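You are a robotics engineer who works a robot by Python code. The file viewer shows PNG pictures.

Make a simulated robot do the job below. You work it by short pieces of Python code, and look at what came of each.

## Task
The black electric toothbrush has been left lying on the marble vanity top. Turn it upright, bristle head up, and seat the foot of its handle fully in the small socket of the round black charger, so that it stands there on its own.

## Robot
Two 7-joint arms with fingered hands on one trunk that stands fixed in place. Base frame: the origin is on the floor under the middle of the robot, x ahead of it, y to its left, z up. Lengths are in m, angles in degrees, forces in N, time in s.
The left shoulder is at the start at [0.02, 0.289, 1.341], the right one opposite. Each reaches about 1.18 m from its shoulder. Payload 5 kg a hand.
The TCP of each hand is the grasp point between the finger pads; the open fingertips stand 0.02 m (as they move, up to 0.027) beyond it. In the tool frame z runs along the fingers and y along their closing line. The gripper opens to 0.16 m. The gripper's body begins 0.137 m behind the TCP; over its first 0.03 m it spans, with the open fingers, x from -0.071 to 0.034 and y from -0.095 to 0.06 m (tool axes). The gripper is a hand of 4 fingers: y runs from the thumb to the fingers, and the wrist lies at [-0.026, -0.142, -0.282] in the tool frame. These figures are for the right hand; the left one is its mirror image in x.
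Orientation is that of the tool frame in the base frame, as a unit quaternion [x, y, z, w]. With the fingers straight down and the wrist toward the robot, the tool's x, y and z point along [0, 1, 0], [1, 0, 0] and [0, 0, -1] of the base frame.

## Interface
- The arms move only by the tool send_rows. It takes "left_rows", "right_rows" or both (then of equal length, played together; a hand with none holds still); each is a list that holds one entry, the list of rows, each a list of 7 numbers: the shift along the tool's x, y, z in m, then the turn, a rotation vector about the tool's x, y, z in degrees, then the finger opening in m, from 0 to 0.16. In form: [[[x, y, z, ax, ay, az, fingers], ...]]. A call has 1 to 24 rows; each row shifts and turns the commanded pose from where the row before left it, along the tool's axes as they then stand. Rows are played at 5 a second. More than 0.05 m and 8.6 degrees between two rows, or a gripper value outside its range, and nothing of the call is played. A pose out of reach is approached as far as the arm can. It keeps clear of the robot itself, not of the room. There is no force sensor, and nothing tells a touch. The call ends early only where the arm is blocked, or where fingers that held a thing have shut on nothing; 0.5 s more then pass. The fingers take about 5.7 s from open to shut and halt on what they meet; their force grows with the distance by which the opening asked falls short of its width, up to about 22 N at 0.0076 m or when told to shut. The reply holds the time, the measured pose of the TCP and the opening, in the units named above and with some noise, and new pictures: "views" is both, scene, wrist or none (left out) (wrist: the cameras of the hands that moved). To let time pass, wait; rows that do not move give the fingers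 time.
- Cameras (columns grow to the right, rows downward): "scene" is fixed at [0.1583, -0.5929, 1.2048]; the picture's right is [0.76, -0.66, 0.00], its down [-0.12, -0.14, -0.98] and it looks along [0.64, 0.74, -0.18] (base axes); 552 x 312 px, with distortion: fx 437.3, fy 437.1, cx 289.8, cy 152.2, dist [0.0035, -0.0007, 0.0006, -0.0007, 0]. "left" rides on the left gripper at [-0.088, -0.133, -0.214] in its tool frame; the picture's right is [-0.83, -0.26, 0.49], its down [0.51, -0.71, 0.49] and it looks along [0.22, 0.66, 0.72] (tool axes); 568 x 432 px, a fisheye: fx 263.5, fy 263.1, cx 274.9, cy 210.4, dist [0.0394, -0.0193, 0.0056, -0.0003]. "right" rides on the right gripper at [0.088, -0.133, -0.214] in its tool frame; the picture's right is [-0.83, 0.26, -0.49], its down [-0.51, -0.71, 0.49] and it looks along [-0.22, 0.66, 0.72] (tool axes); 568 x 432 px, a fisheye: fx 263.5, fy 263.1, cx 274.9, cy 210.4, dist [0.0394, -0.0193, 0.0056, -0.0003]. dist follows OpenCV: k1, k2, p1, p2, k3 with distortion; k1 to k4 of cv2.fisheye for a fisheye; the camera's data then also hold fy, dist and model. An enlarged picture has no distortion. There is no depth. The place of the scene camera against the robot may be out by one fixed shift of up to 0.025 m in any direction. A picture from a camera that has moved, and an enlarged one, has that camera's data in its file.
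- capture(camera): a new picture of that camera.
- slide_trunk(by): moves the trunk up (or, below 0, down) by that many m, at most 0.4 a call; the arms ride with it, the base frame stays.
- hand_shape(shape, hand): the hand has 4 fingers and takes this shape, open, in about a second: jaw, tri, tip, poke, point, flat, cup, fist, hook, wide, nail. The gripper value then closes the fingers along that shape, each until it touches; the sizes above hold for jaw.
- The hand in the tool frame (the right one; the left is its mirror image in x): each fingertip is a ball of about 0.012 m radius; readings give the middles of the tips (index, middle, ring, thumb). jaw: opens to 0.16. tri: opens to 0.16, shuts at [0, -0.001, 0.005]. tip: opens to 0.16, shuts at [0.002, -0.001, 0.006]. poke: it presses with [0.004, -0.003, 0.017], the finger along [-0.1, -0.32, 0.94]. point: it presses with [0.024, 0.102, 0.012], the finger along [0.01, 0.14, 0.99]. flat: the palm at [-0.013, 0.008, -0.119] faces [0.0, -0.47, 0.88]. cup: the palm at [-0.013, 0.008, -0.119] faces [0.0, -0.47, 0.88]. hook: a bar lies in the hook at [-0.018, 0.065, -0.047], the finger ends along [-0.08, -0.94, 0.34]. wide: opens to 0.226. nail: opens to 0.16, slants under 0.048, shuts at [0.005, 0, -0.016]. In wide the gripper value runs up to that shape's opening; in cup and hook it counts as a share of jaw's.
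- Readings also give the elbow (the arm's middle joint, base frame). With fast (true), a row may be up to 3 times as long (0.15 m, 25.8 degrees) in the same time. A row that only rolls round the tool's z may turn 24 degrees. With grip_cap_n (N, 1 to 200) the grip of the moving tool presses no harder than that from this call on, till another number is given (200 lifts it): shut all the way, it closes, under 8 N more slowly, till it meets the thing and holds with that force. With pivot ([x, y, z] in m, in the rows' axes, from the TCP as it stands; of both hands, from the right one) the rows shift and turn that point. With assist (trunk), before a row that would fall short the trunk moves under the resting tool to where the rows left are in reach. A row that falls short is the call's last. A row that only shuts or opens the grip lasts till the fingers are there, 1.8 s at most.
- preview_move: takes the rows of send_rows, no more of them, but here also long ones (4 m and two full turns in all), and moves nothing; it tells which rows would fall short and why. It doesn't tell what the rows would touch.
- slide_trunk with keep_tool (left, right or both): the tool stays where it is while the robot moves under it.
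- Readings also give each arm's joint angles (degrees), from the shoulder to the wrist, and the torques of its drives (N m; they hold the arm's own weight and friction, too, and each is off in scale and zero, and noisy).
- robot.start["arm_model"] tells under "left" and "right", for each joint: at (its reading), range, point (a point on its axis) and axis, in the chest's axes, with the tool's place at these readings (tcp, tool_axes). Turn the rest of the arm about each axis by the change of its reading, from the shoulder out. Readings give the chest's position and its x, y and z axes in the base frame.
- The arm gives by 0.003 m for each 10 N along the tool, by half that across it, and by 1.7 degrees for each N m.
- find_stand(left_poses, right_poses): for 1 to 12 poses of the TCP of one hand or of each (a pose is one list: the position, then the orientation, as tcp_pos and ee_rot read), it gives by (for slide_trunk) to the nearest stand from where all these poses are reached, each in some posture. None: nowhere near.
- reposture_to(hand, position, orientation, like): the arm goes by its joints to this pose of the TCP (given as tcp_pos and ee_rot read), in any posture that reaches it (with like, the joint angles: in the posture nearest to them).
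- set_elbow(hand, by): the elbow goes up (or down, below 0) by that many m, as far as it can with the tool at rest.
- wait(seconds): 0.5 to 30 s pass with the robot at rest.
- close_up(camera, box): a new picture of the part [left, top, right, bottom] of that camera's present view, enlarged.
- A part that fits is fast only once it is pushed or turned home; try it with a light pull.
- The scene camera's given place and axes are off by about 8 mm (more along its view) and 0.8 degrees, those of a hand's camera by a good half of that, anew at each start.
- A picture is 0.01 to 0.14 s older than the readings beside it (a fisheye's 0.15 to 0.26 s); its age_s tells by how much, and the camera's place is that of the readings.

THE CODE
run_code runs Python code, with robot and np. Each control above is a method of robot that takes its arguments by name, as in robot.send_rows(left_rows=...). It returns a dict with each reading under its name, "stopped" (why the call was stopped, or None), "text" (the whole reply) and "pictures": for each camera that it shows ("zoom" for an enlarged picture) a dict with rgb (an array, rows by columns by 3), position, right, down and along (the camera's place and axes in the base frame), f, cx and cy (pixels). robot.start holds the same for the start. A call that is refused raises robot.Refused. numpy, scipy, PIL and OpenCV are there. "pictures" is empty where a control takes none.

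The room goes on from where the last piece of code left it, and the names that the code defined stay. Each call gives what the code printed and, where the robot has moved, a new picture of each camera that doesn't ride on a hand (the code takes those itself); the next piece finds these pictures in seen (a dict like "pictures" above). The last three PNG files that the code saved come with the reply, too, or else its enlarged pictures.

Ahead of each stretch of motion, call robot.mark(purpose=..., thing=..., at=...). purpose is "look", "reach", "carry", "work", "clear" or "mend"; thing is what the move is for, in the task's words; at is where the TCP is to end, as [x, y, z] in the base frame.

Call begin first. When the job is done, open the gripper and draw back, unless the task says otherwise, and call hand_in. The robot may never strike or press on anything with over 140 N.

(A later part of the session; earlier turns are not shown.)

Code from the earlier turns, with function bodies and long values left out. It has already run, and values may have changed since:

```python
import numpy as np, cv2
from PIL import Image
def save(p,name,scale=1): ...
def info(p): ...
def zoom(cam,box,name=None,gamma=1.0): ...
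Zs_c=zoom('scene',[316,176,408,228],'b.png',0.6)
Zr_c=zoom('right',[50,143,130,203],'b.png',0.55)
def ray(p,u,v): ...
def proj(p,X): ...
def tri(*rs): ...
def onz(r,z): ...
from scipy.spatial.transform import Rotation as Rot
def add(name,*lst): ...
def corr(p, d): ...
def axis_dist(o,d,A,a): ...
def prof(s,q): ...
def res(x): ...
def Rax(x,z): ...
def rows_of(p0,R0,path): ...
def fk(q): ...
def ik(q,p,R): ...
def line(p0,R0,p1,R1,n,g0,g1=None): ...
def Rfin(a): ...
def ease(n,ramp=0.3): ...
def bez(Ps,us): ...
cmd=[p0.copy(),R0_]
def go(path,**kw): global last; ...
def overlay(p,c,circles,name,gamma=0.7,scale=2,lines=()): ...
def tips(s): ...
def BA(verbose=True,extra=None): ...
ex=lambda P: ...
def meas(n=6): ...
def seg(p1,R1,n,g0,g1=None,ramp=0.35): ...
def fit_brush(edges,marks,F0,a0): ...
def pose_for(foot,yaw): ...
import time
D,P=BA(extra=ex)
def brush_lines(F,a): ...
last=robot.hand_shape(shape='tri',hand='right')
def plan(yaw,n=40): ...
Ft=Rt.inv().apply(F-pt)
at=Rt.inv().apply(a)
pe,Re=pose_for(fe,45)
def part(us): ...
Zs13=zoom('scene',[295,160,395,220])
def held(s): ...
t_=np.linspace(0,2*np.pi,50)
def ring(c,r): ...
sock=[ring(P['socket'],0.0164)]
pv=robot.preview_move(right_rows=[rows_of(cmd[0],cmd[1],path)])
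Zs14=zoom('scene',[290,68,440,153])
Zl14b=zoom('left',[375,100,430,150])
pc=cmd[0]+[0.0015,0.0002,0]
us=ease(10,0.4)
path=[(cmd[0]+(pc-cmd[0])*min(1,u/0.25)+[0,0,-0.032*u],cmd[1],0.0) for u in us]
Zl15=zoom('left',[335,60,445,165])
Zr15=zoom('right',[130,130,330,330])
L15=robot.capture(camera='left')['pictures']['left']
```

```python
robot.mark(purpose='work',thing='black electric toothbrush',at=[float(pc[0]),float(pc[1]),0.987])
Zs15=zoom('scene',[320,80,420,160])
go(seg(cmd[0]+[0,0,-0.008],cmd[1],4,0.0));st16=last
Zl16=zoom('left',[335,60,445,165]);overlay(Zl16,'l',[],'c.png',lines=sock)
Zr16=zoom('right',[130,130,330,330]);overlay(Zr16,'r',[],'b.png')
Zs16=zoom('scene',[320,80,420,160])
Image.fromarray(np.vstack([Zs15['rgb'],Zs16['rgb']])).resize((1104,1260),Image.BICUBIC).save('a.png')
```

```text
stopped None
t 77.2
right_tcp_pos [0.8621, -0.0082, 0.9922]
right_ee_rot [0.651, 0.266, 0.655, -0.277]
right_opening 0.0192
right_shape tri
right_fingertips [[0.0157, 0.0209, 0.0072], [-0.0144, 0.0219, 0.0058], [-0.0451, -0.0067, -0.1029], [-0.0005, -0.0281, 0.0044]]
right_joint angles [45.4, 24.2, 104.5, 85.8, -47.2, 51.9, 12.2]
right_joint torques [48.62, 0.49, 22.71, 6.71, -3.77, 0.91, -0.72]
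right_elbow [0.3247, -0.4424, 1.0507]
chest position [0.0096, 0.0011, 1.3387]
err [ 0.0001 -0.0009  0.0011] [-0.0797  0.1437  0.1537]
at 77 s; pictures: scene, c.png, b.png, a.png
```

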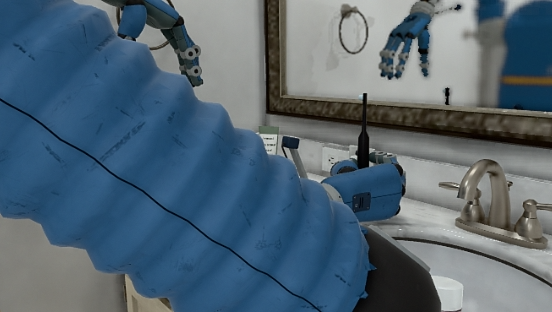

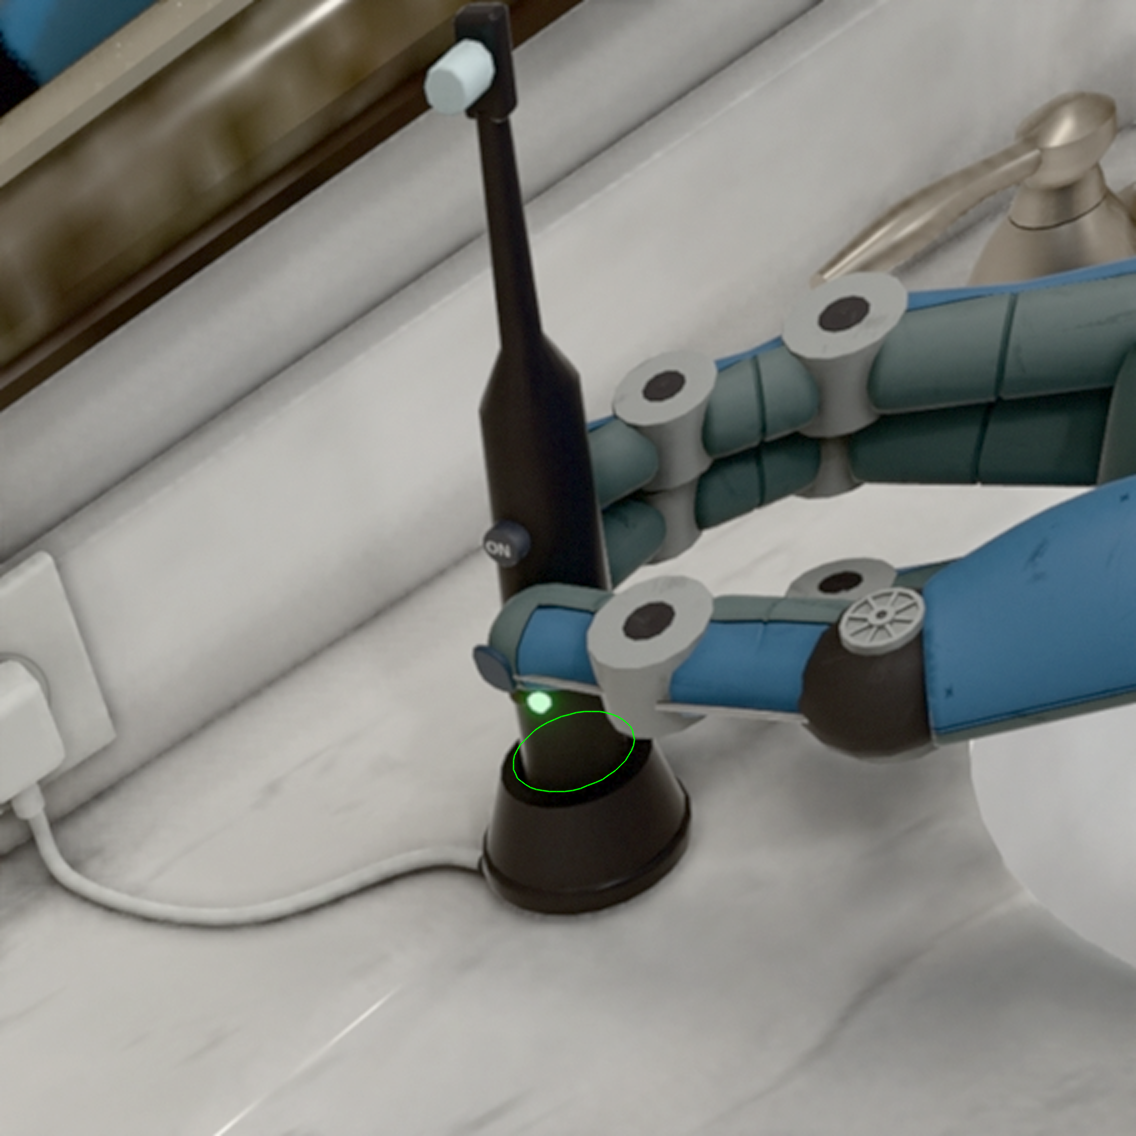

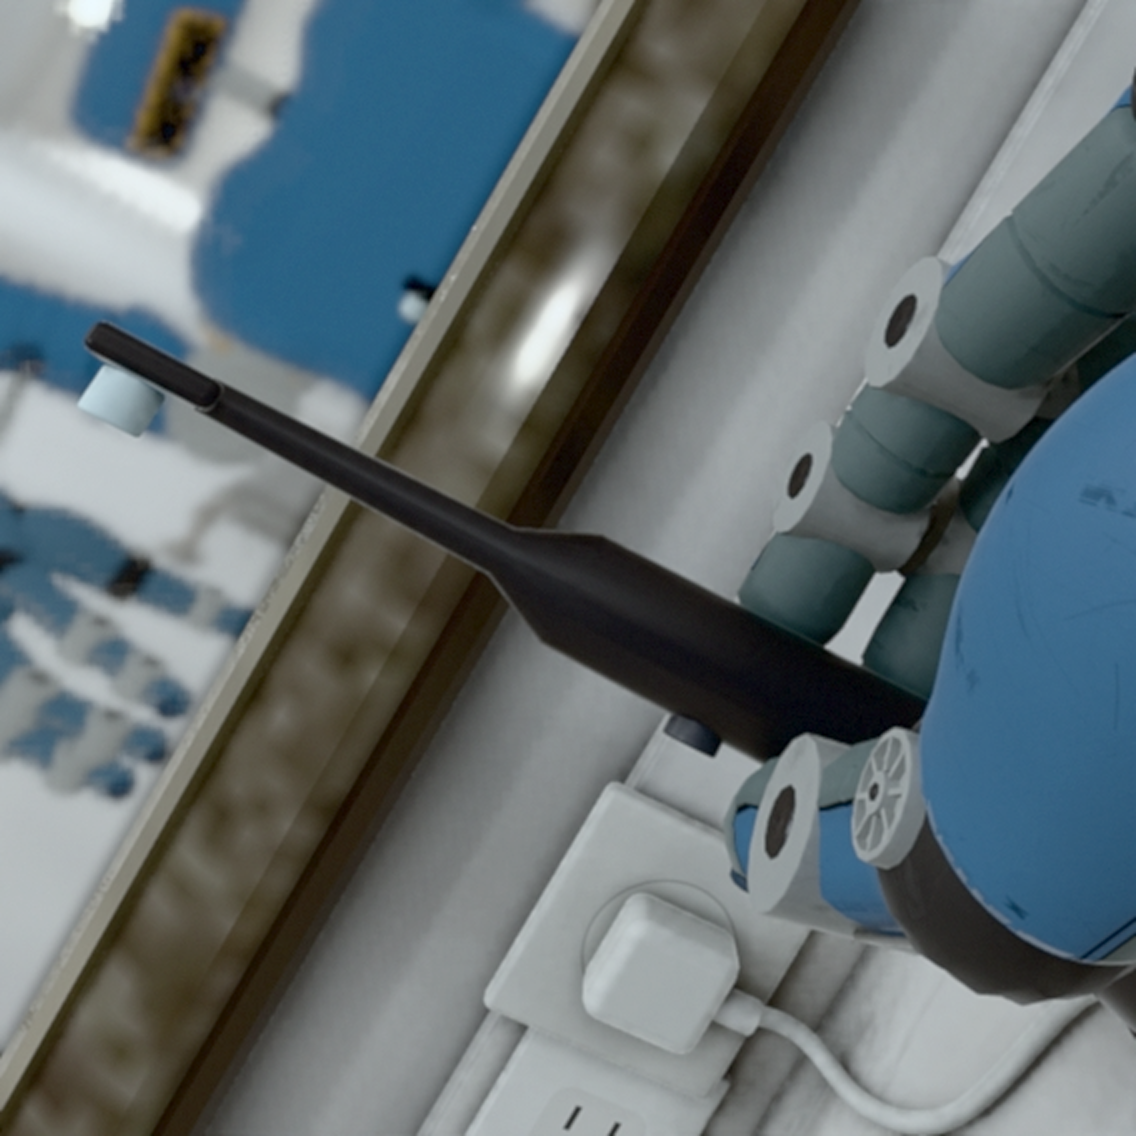

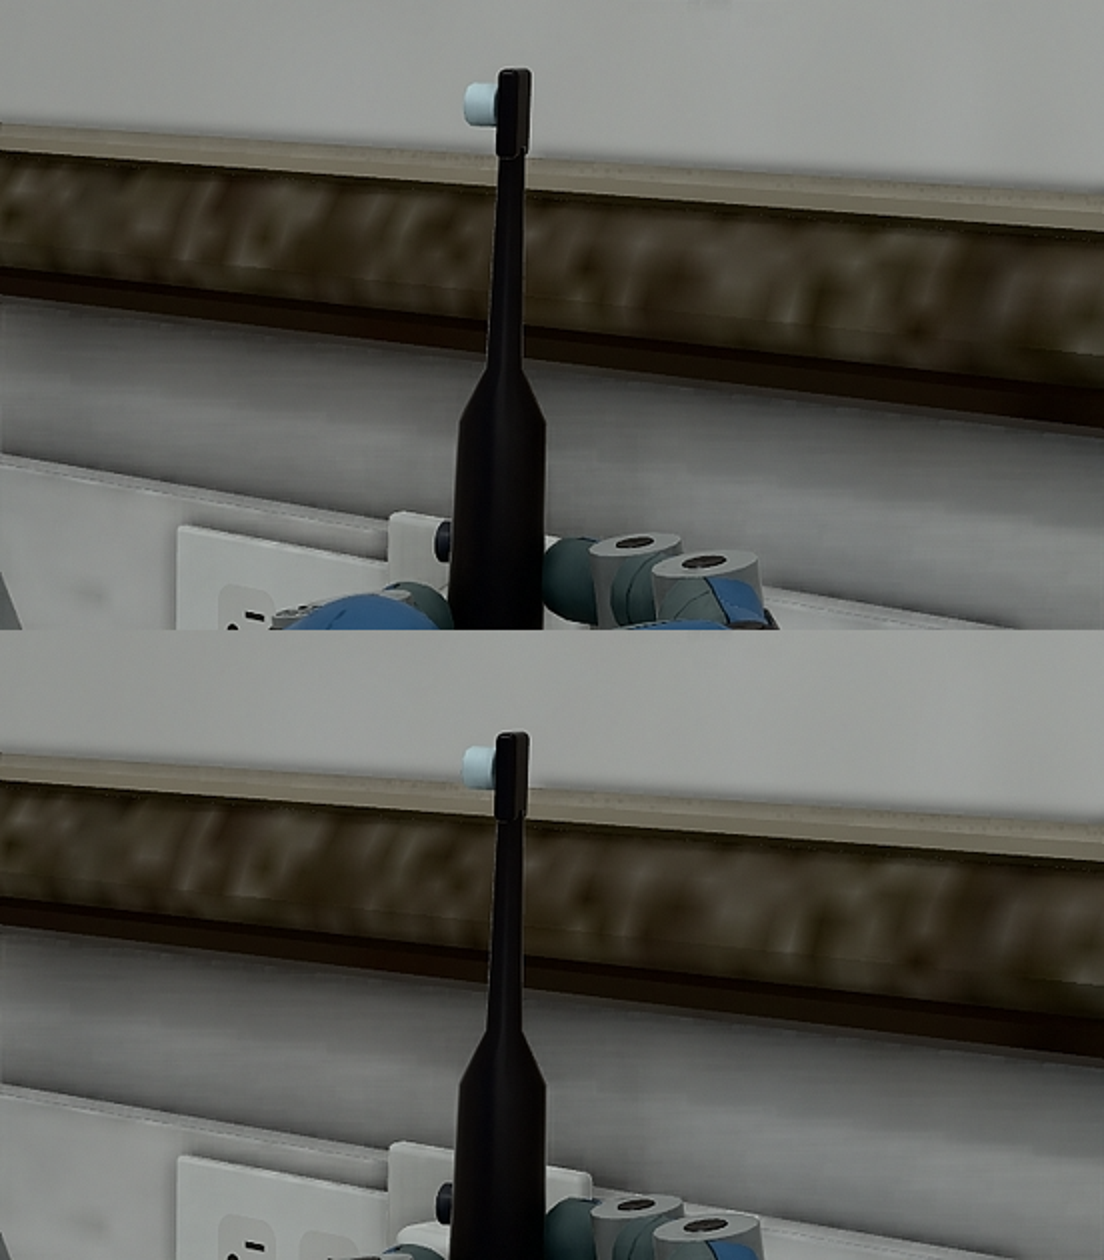

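```python
go(seg(cmd[0]+[0,0.0003,-0.007],cmd[1],4,0.0));st17=last
Zl17=zoom('left',[335,60,445,165]);overlay(Zl17,'l',[],'c.png',lines=sock)
Zr17=zoom('right',[130,130,330,330]);overlay(Zr17,'r',[],'b.png')
Zs17=zoom('scene',[320,80,420,160])
Image.fromarray(np.hstack([z['rgb'][:,170:350] for z in (Zs15,Zs16,Zs17)])).resize((1080,630),Image.BICUBIC).save('a.png')
```

```text
stopped None
t 78.1
right_tcp_pos [0.8621, -0.008, 0.9873]
right_ee_rot [0.649, 0.266, 0.657, -0.275]
right_opening 0.0194
right_shape tri
right_fingertips [[0.0157, 0.0209, 0.0072], [-0.0144, 0.0219, 0.0058], [-0.0451, -0.0067, -0.1029], [0.0006, -0.0272, 0.0047]]
right_joint angles [45.2, 24.0, 104.3, 85.1, -48.1, 51.7, 13.2]
right_joint torques [43.58, -0.6, 20.05, 4.58, -2.63, 0.52, -0.98]
right_elbow [0.3259, -0.4394, 1.0507]
chest position [0.0084, 0.0015, 1.3403]
err [ 0.0001 -0.001   0.0032] [-0.1048 -0.2166  0.0007]
at 78 s; pictures: scene, c.png, b.png, a.png
```

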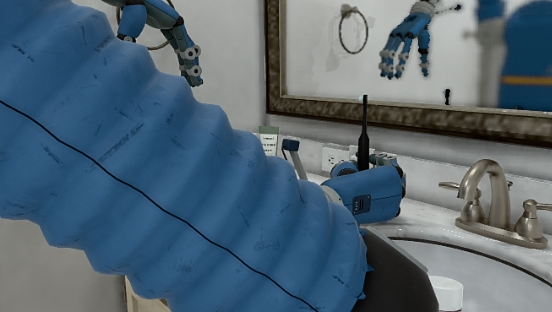

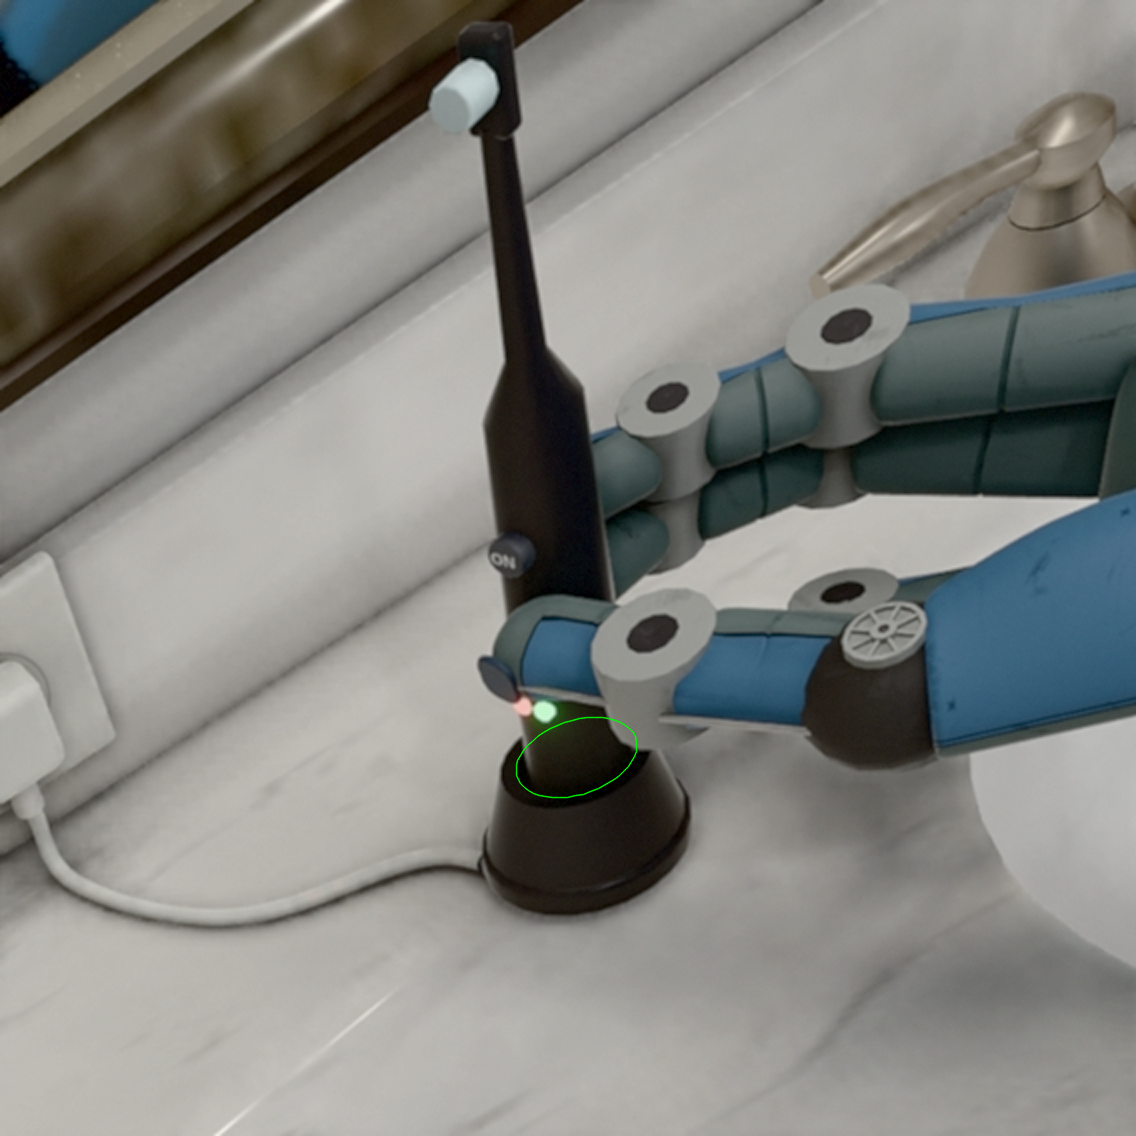

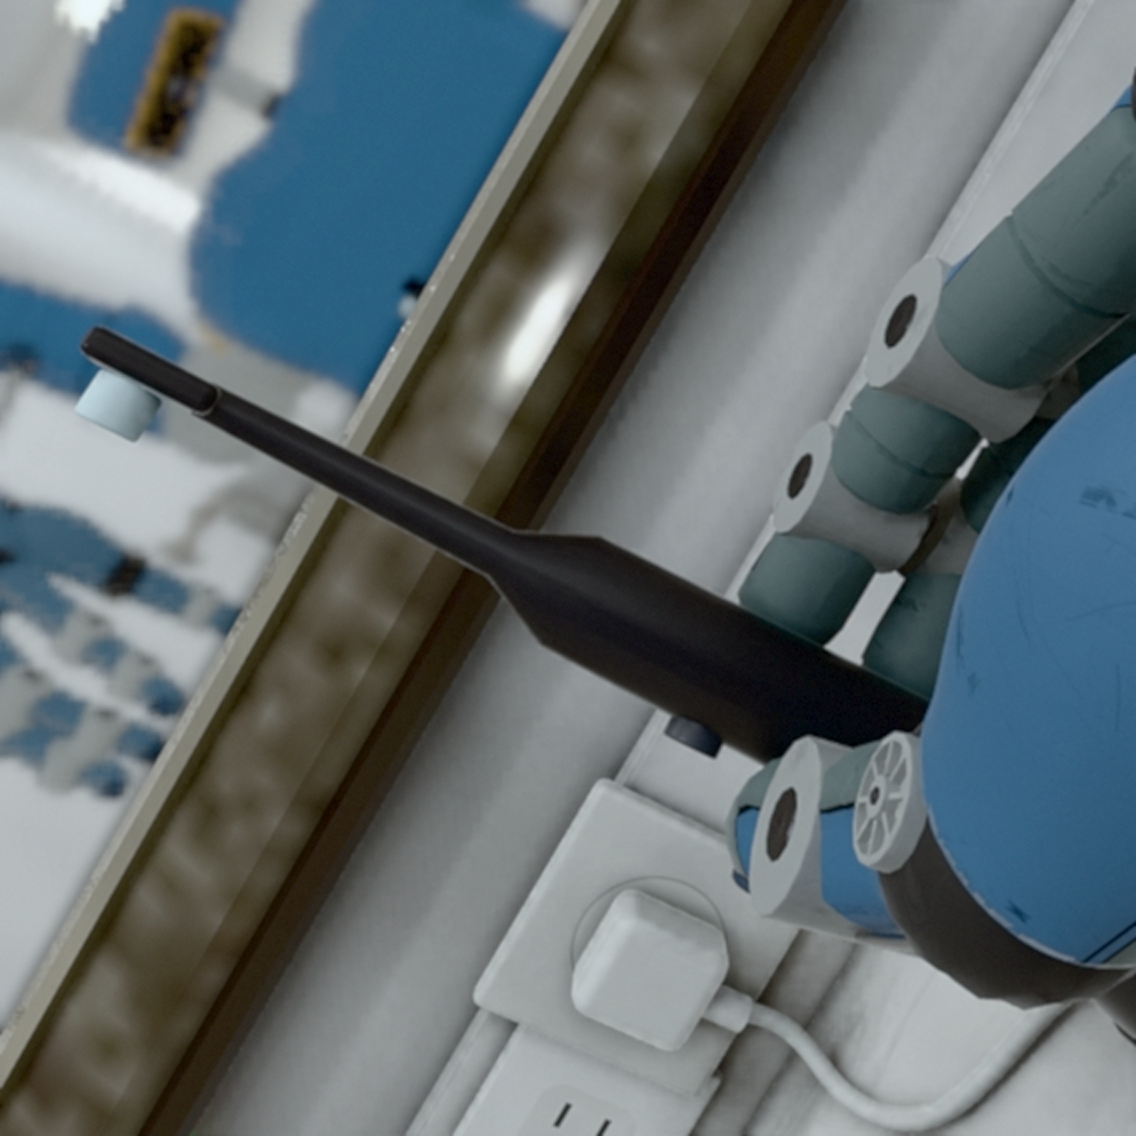

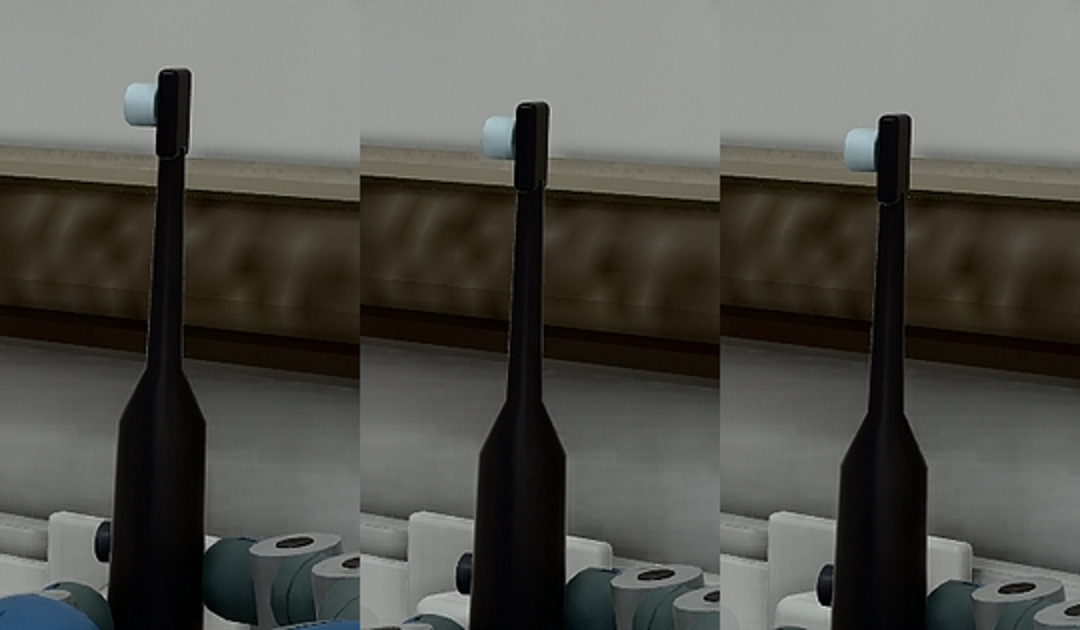

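```python
q=corr(Zr_c,D['r'])
g=cv2.GaussianBlur(np.minimum(Zr_c['rgb'][215:325,240:400].astype(np.float32).mean(2),4),(0,0),2.5)
im=cv2.cvtColor(cv2.resize(np.clip(g*250,0,255).astype(np.uint8),(800,550),interpolation=cv2.INTER_CUBIC),cv2.COLOR_GRAY2RGB)
im2=im.copy()
for dz,col in((0.029,(0,255,0)),(0.036,(255,0,0))):
    uv=(proj(q,ring(P['socket']-[0,0,dz],0.016))-[240,215])*5
    cv2.polylines(im2,[uv.astype(np.int32)],True,col,1)
Image.fromarray(np.vstack([im,im2])).save('a.png')
cs=corr(Zs_c,D['s'])
for n,v in(('collar',208),('bottom',234)):
    o,d=ray(cs,274,v);t=(np.linalg.norm((P['socket']-o)[:2])-0.029)/np.linalg.norm(d[:2]);print(n,o+t*d)
def shoulder_z(p,u,v):
    o,d=ray(corr(p,D['s']),u,v);t=np.linalg.norm((P['socket']-o)[:2])/np.linalg.norm(d[:2]);return (o+t*d)[2]
print('foot z',shoulder_z(Zs17,170+(884-720)/2,467/2)-0.148)
ims=[]
for i in range(6):
    ims.append(cv2.resize(zoom('left',[375,100,430,150])['rgb'],(380,380)));time.sleep(0.4)
Image.fromarray(np.vstack([np.hstack(ims[i:i+3]) for i in (0,3)])).save('b.png')
```

```text
collar [ 0.8403 -0.0194  0.8987]
bottom [ 0.8405 -0.0196  0.889 ]
foot z 0.9007907805494823
at 78 s; pictures: a.png, b.png
```

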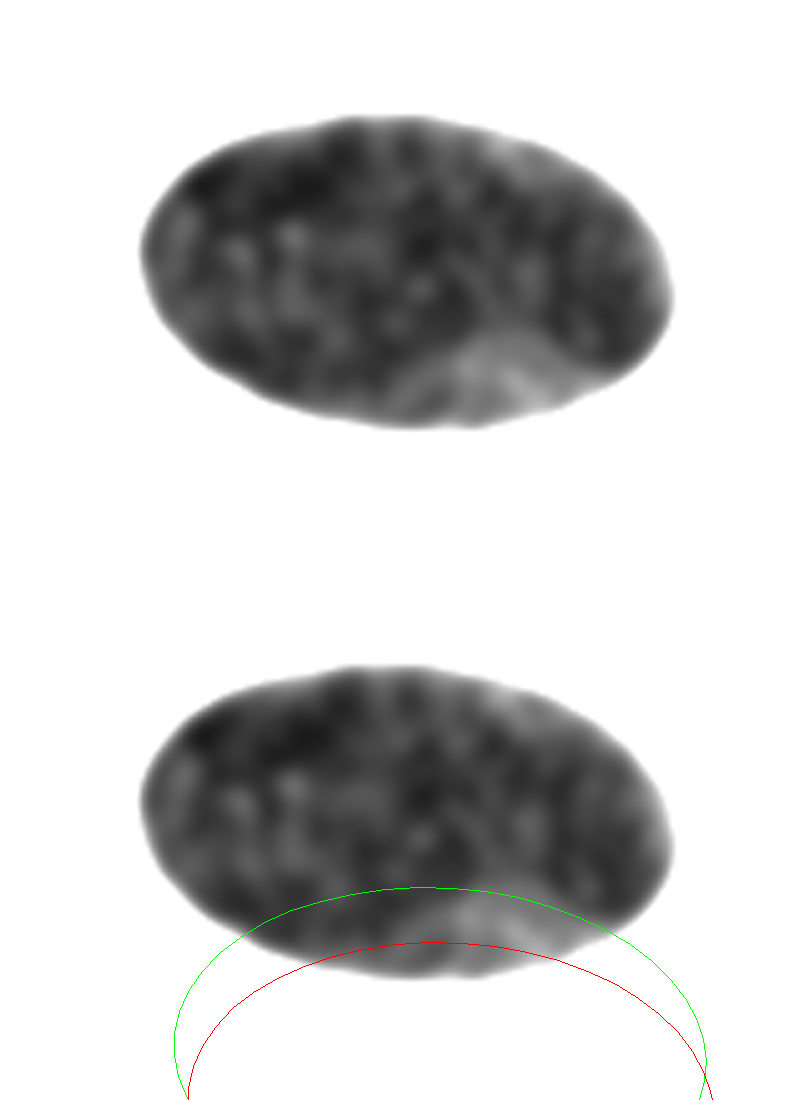

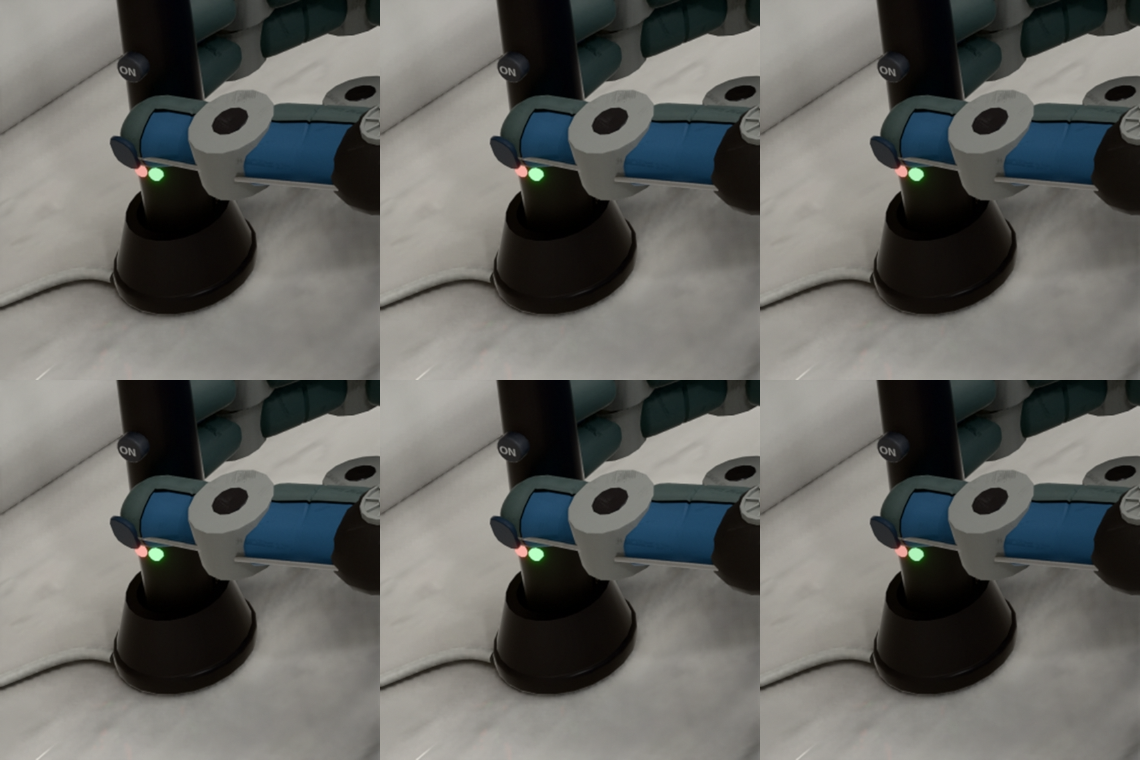

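```python
zv=cmd[1].apply([0,0,1]);zv[2]=0
pA=cmd[0]+[0,0,0.002]
pB=pA-0.11*zv+[-0.02,0.01,0.08]
us=ease(12,0.35)
ps=bez([pA,pA-0.05*zv,pA-0.09*zv+[-0.01,0.005,0.03],pB],us)
path1=[(cmd[0]+[0,0,0.001],cmd[1],0.028),(pA,cmd[1],0.034),(pA,cmd[1],0.06)]
path2=[(p,cmd[1],min(0.08,0.06+0.004*(i+1))) for i,p in enumerate(ps)]
q=np.array(last['right_joint angles'])
for p,R,g in path2[::3]+path2[-1:]:
    q=ik(q,p,R);t,_,pp,axs=fk(q);fa=pp[3]+np.linspace(0,1,50)[:,None]*(pp[5]-pp[3])
    print(pp[3],pp[5],[round(float(np.linalg.norm(fa-b,axis=1).min()),3) for b in([0.5,-0.396,1.0],[0.574,-0.356,0.96])])
pv=robot.preview_move(right_rows=[rows_of(cmd[0],cmd[1],path1+path2)]);print(pv['text'])
robot.mark(purpose='clear',thing='black electric toothbrush',at=[float(v) for v in pB])
go(path1)
Zl18=zoom('left',[335,60,445,165]);overlay(Zl18,'l',[],'a.png')
if last['right_opening']>0.05 and pv['text'].startswith('every row'):
    go(path2)
    Zl19=zoom('left',[335,50,455,165]);overlay(Zl19,'l',[],'b.png',lines=[np.array([P['socket']+[0,0,z] for z in (0.0,0.3)])])
    R19=robot.capture(camera='right')['pictures']['right'];save(R19,'c.png',2)
```

```text
[ 0.326  -0.4358  1.0492] [ 0.5604 -0.1067  0.9575] [0.12, 0.161]
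[ 0.3096 -0.468   1.0504] [ 0.5338 -0.1305  0.9635] [0.12, 0.163]
[ 0.2892 -0.5111  1.0607] [ 0.4946 -0.1579  0.9921] [0.127, 0.177]
[ 0.28  -0.538  1.075] [ 0.4679 -0.1714  1.03  ] [0.14, 0.197]
[ 0.2794 -0.5416  1.0778] [ 0.4642 -0.1729  1.0375] [0.143, 0.201]
every row is in reach
right fingertips at the last pose, as now bent (base frame): [[0.784, -0.086, 1.082], [0.784, -0.087, 1.051], [0.687, -0.143, 1.019], [0.748, -0.053, 1.067]]
stopped None
t 79.7
right_tcp_pos [0.8623, -0.0082, 0.9851]
right_ee_rot [0.65, 0.266, 0.656, -0.277]
right_opening 0.0573
right_shape tri
right_fingertips [[0.0151, 0.0414, 0.0067], [-0.015, 0.041, 0.0058], [-0.0451, -0.0116, -0.0871], [0.0002, -0.0439, 0.0057]]
right_joint angles [45.2, 24.1, 104.2, 85.2, -47.9, 51.8, 13.0]
right_joint torques [47.86, 0.89, 22.0, 5.95, -3.56, 0.88, -0.68]
right_elbow [0.324, -0.4409, 1.0524]
chest position [0.0089, 0.0014, 1.3402]
err [ 0.0003 -0.0012 -0.001 ] [-0.0177 -0.006   0.1524]
stopped None
t 82.5
right_tcp_pos [0.7628, -0.0761, 1.0653]
right_ee_rot [0.652, 0.266, 0.654, -0.276]
right_opening 0.0776
right_shape tri
right_fingertips [[0.0152, 0.0515, 0.0075], [-0.0165, 0.0523, 0.0056], [-0.0451, -0.0116, -0.0871], [0.0007, -0.0532, 0.0053]]
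right_joint angles [42.7, 39.2, 105.9, 111.4, -40.4, 59.7, 3.4]
right_joint torques [39.85, 5.22, 23.36, 6.55, -4.05, -0.16, -0.74]
right_elbow [0.2765, -0.5438, 1.0776]
chest position [0.0077, -0.0001, 1.3408]
err [-0.0014 -0.0014 -0.0008] [-0.2163  0.2631  0.0798]
at 83 s; pictures: scene, a.png, b.png, c.png
```

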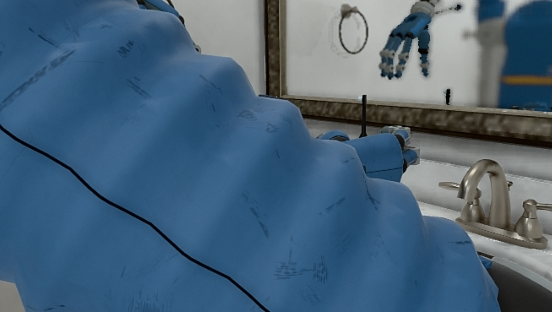

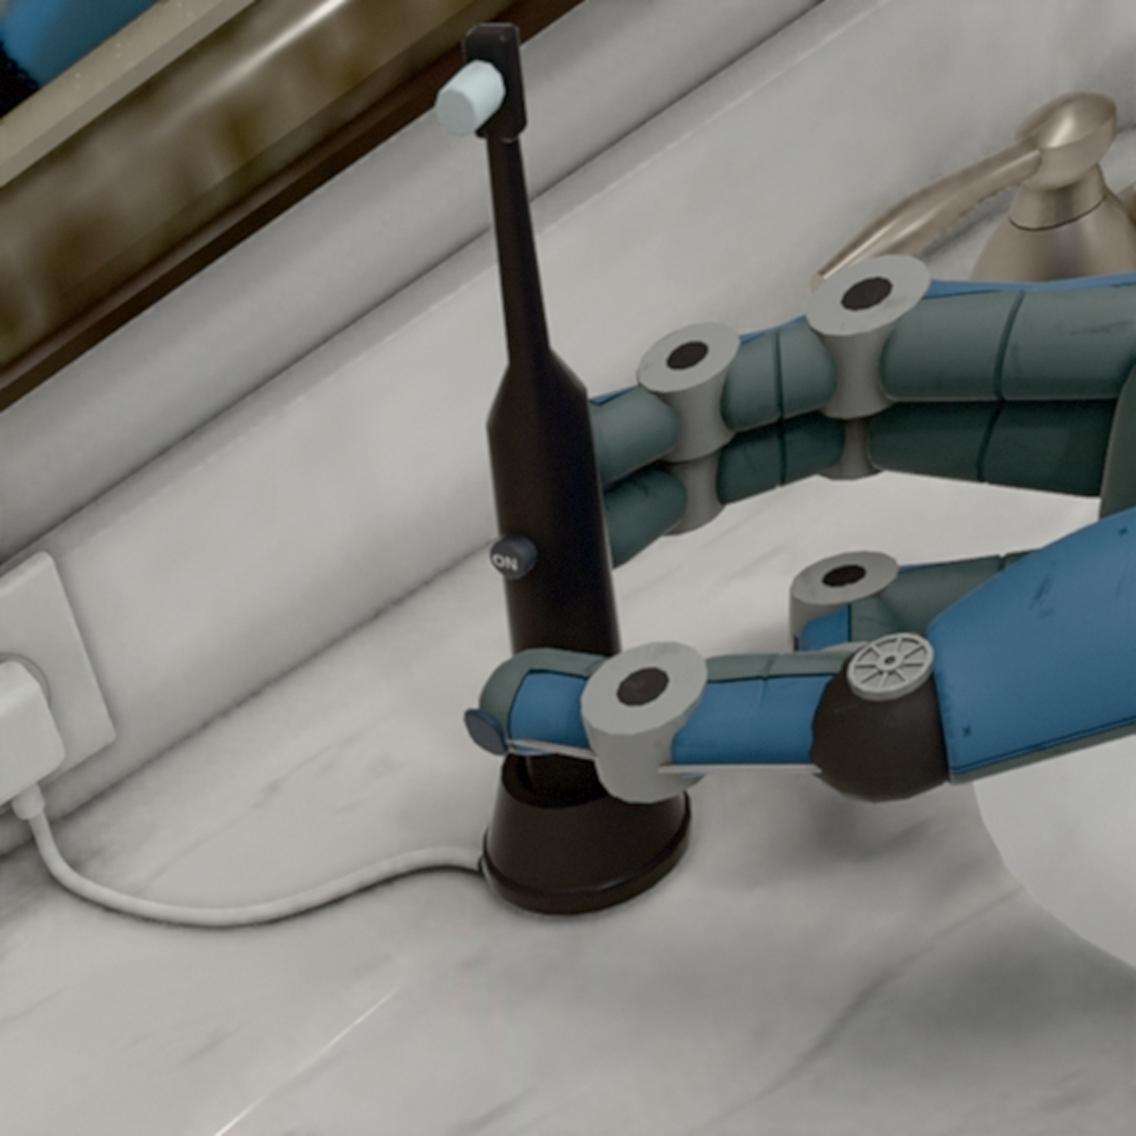

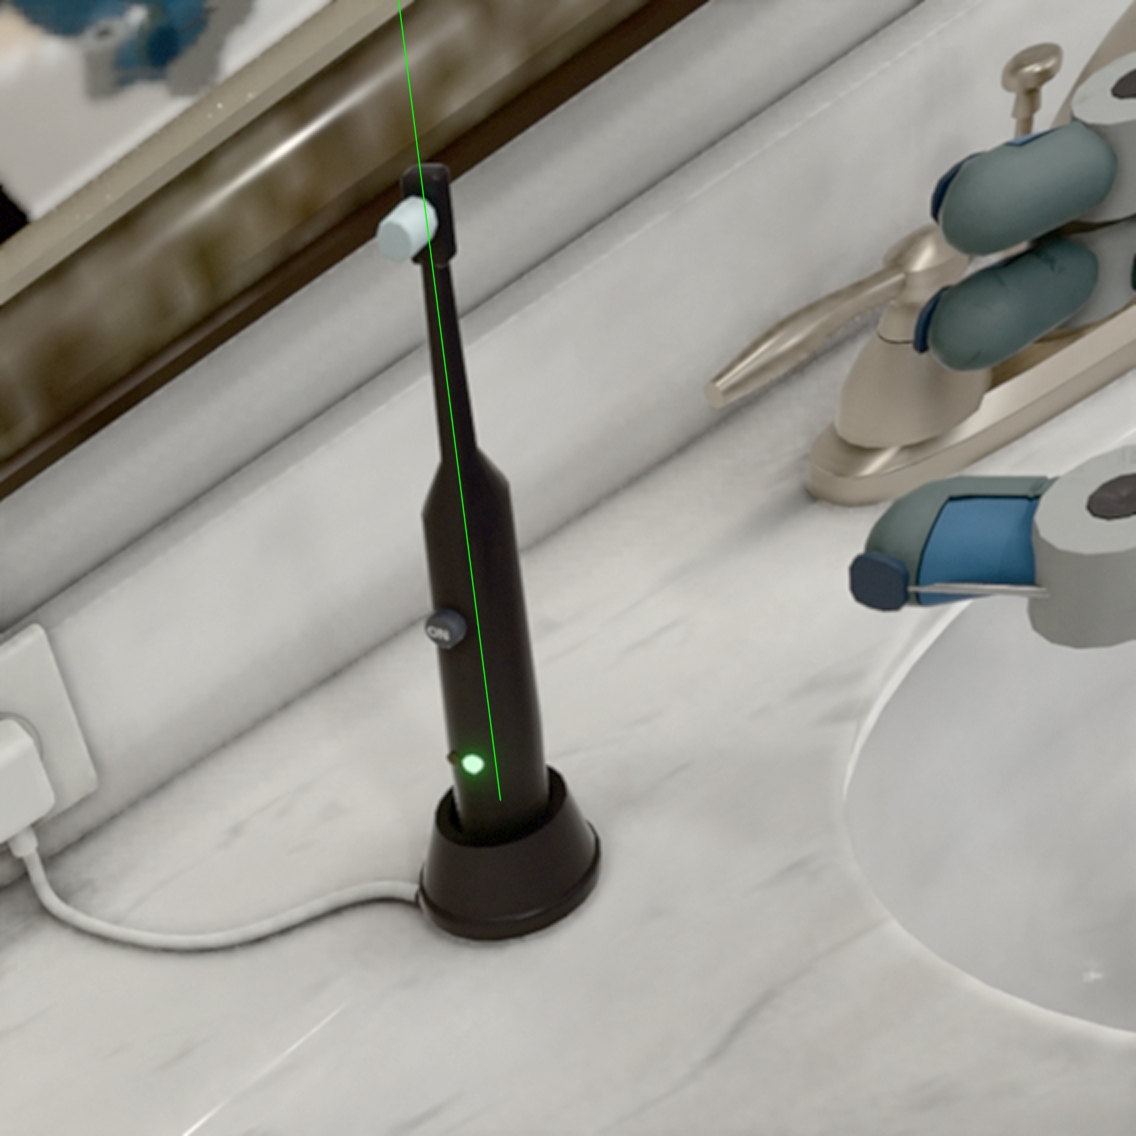

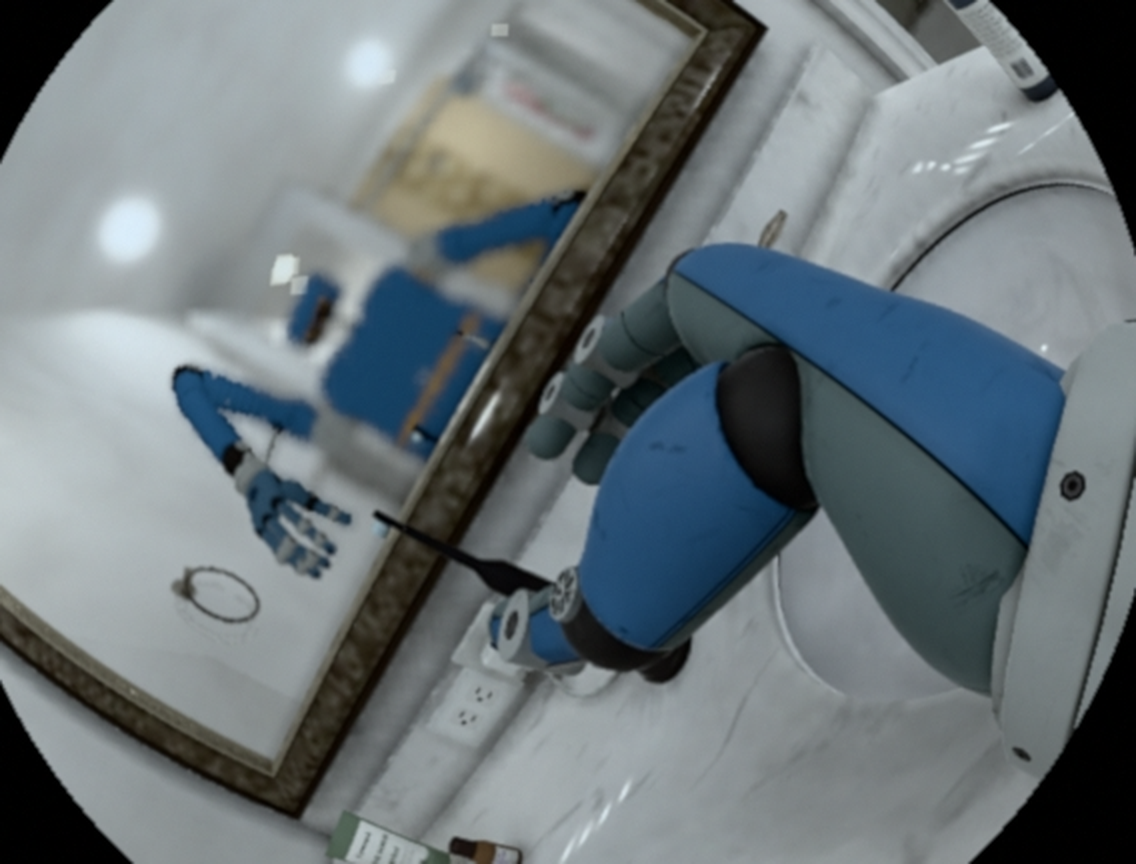

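```python
ims=[]
for i in range(8):
    r=robot.wait(seconds=0.5);print(r['t'],end=' ')
    ims.append(cv2.resize(zoom('left',[375,100,430,150])['rgb'],(280,280)))
Image.fromarray(np.vstack([np.hstack(ims[i:i+4]) for i in (0,4)])).save('b.png')
Zs20=zoom('scene',[320,80,420,160])
Image.fromarray(np.hstack([z['rgb'][:,170:350] for z in (Zs17,Zs20)])).resize((720,630),Image.BICUBIC).save('a.png')
L20=robot.capture(camera='left')['pictures']['left'];save(L20,'c.png',2)
```

```text
83.0 83.5 84.0 84.5 85.1 85.6 86.1 86.6
at 87 s; pictures: scene, b.png, a.png, c.png
```

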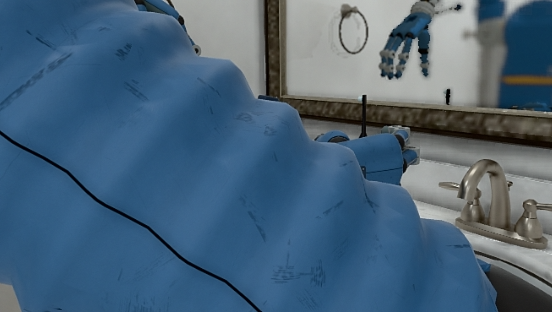

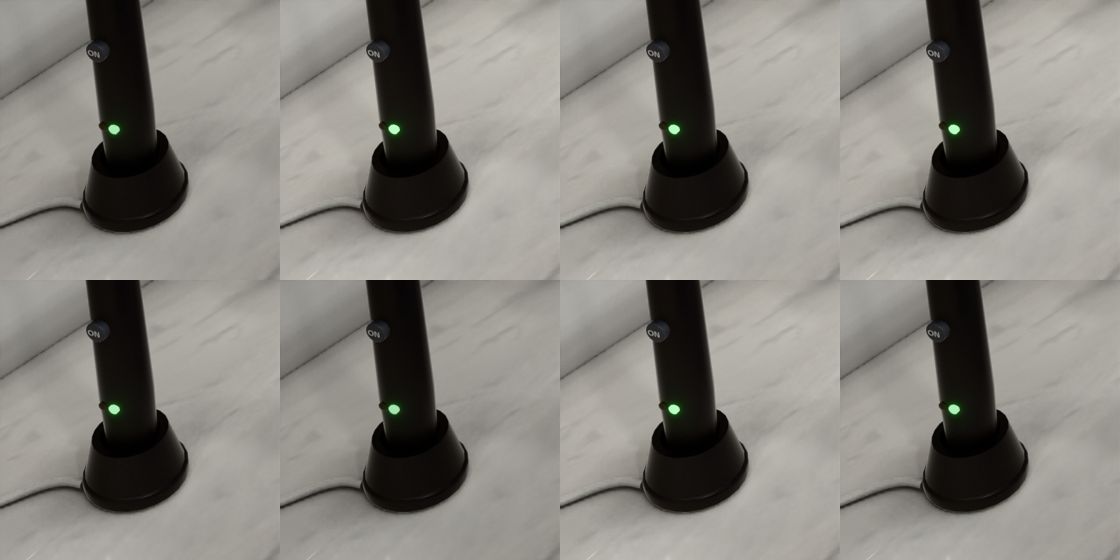

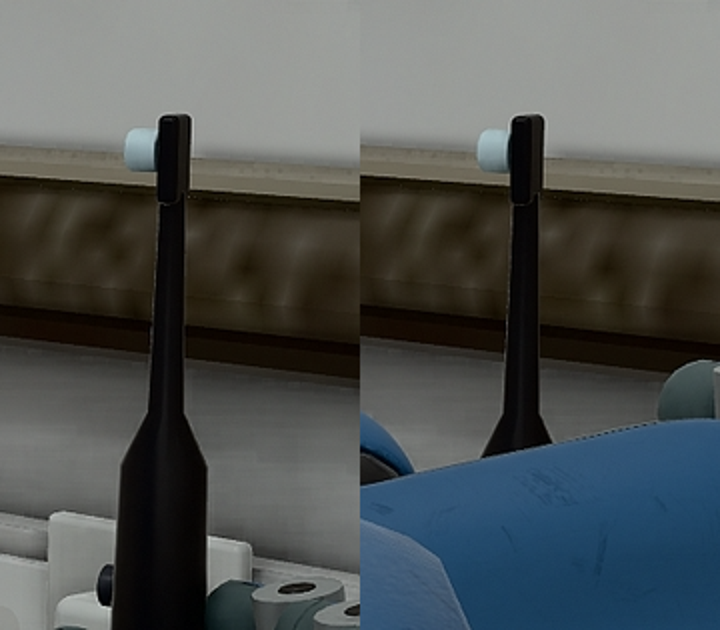

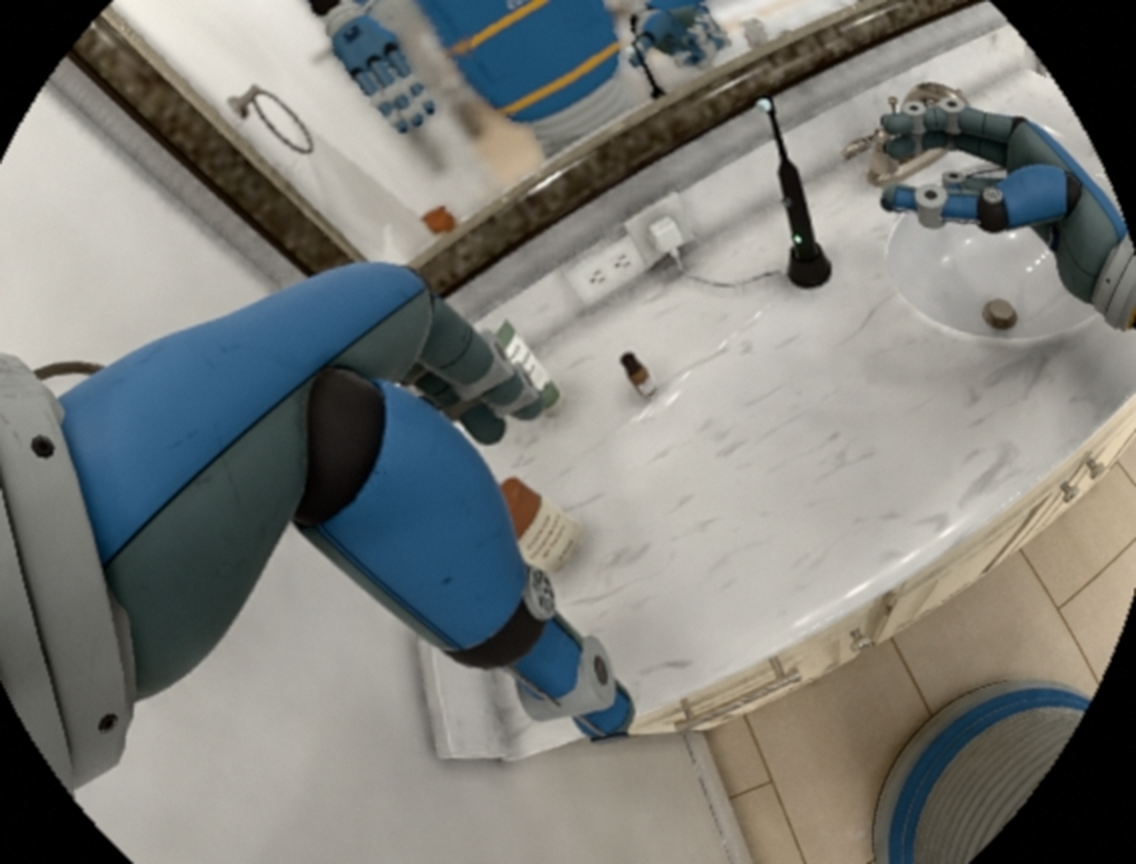

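Request:
hand_in()

```text
Handed in.
```

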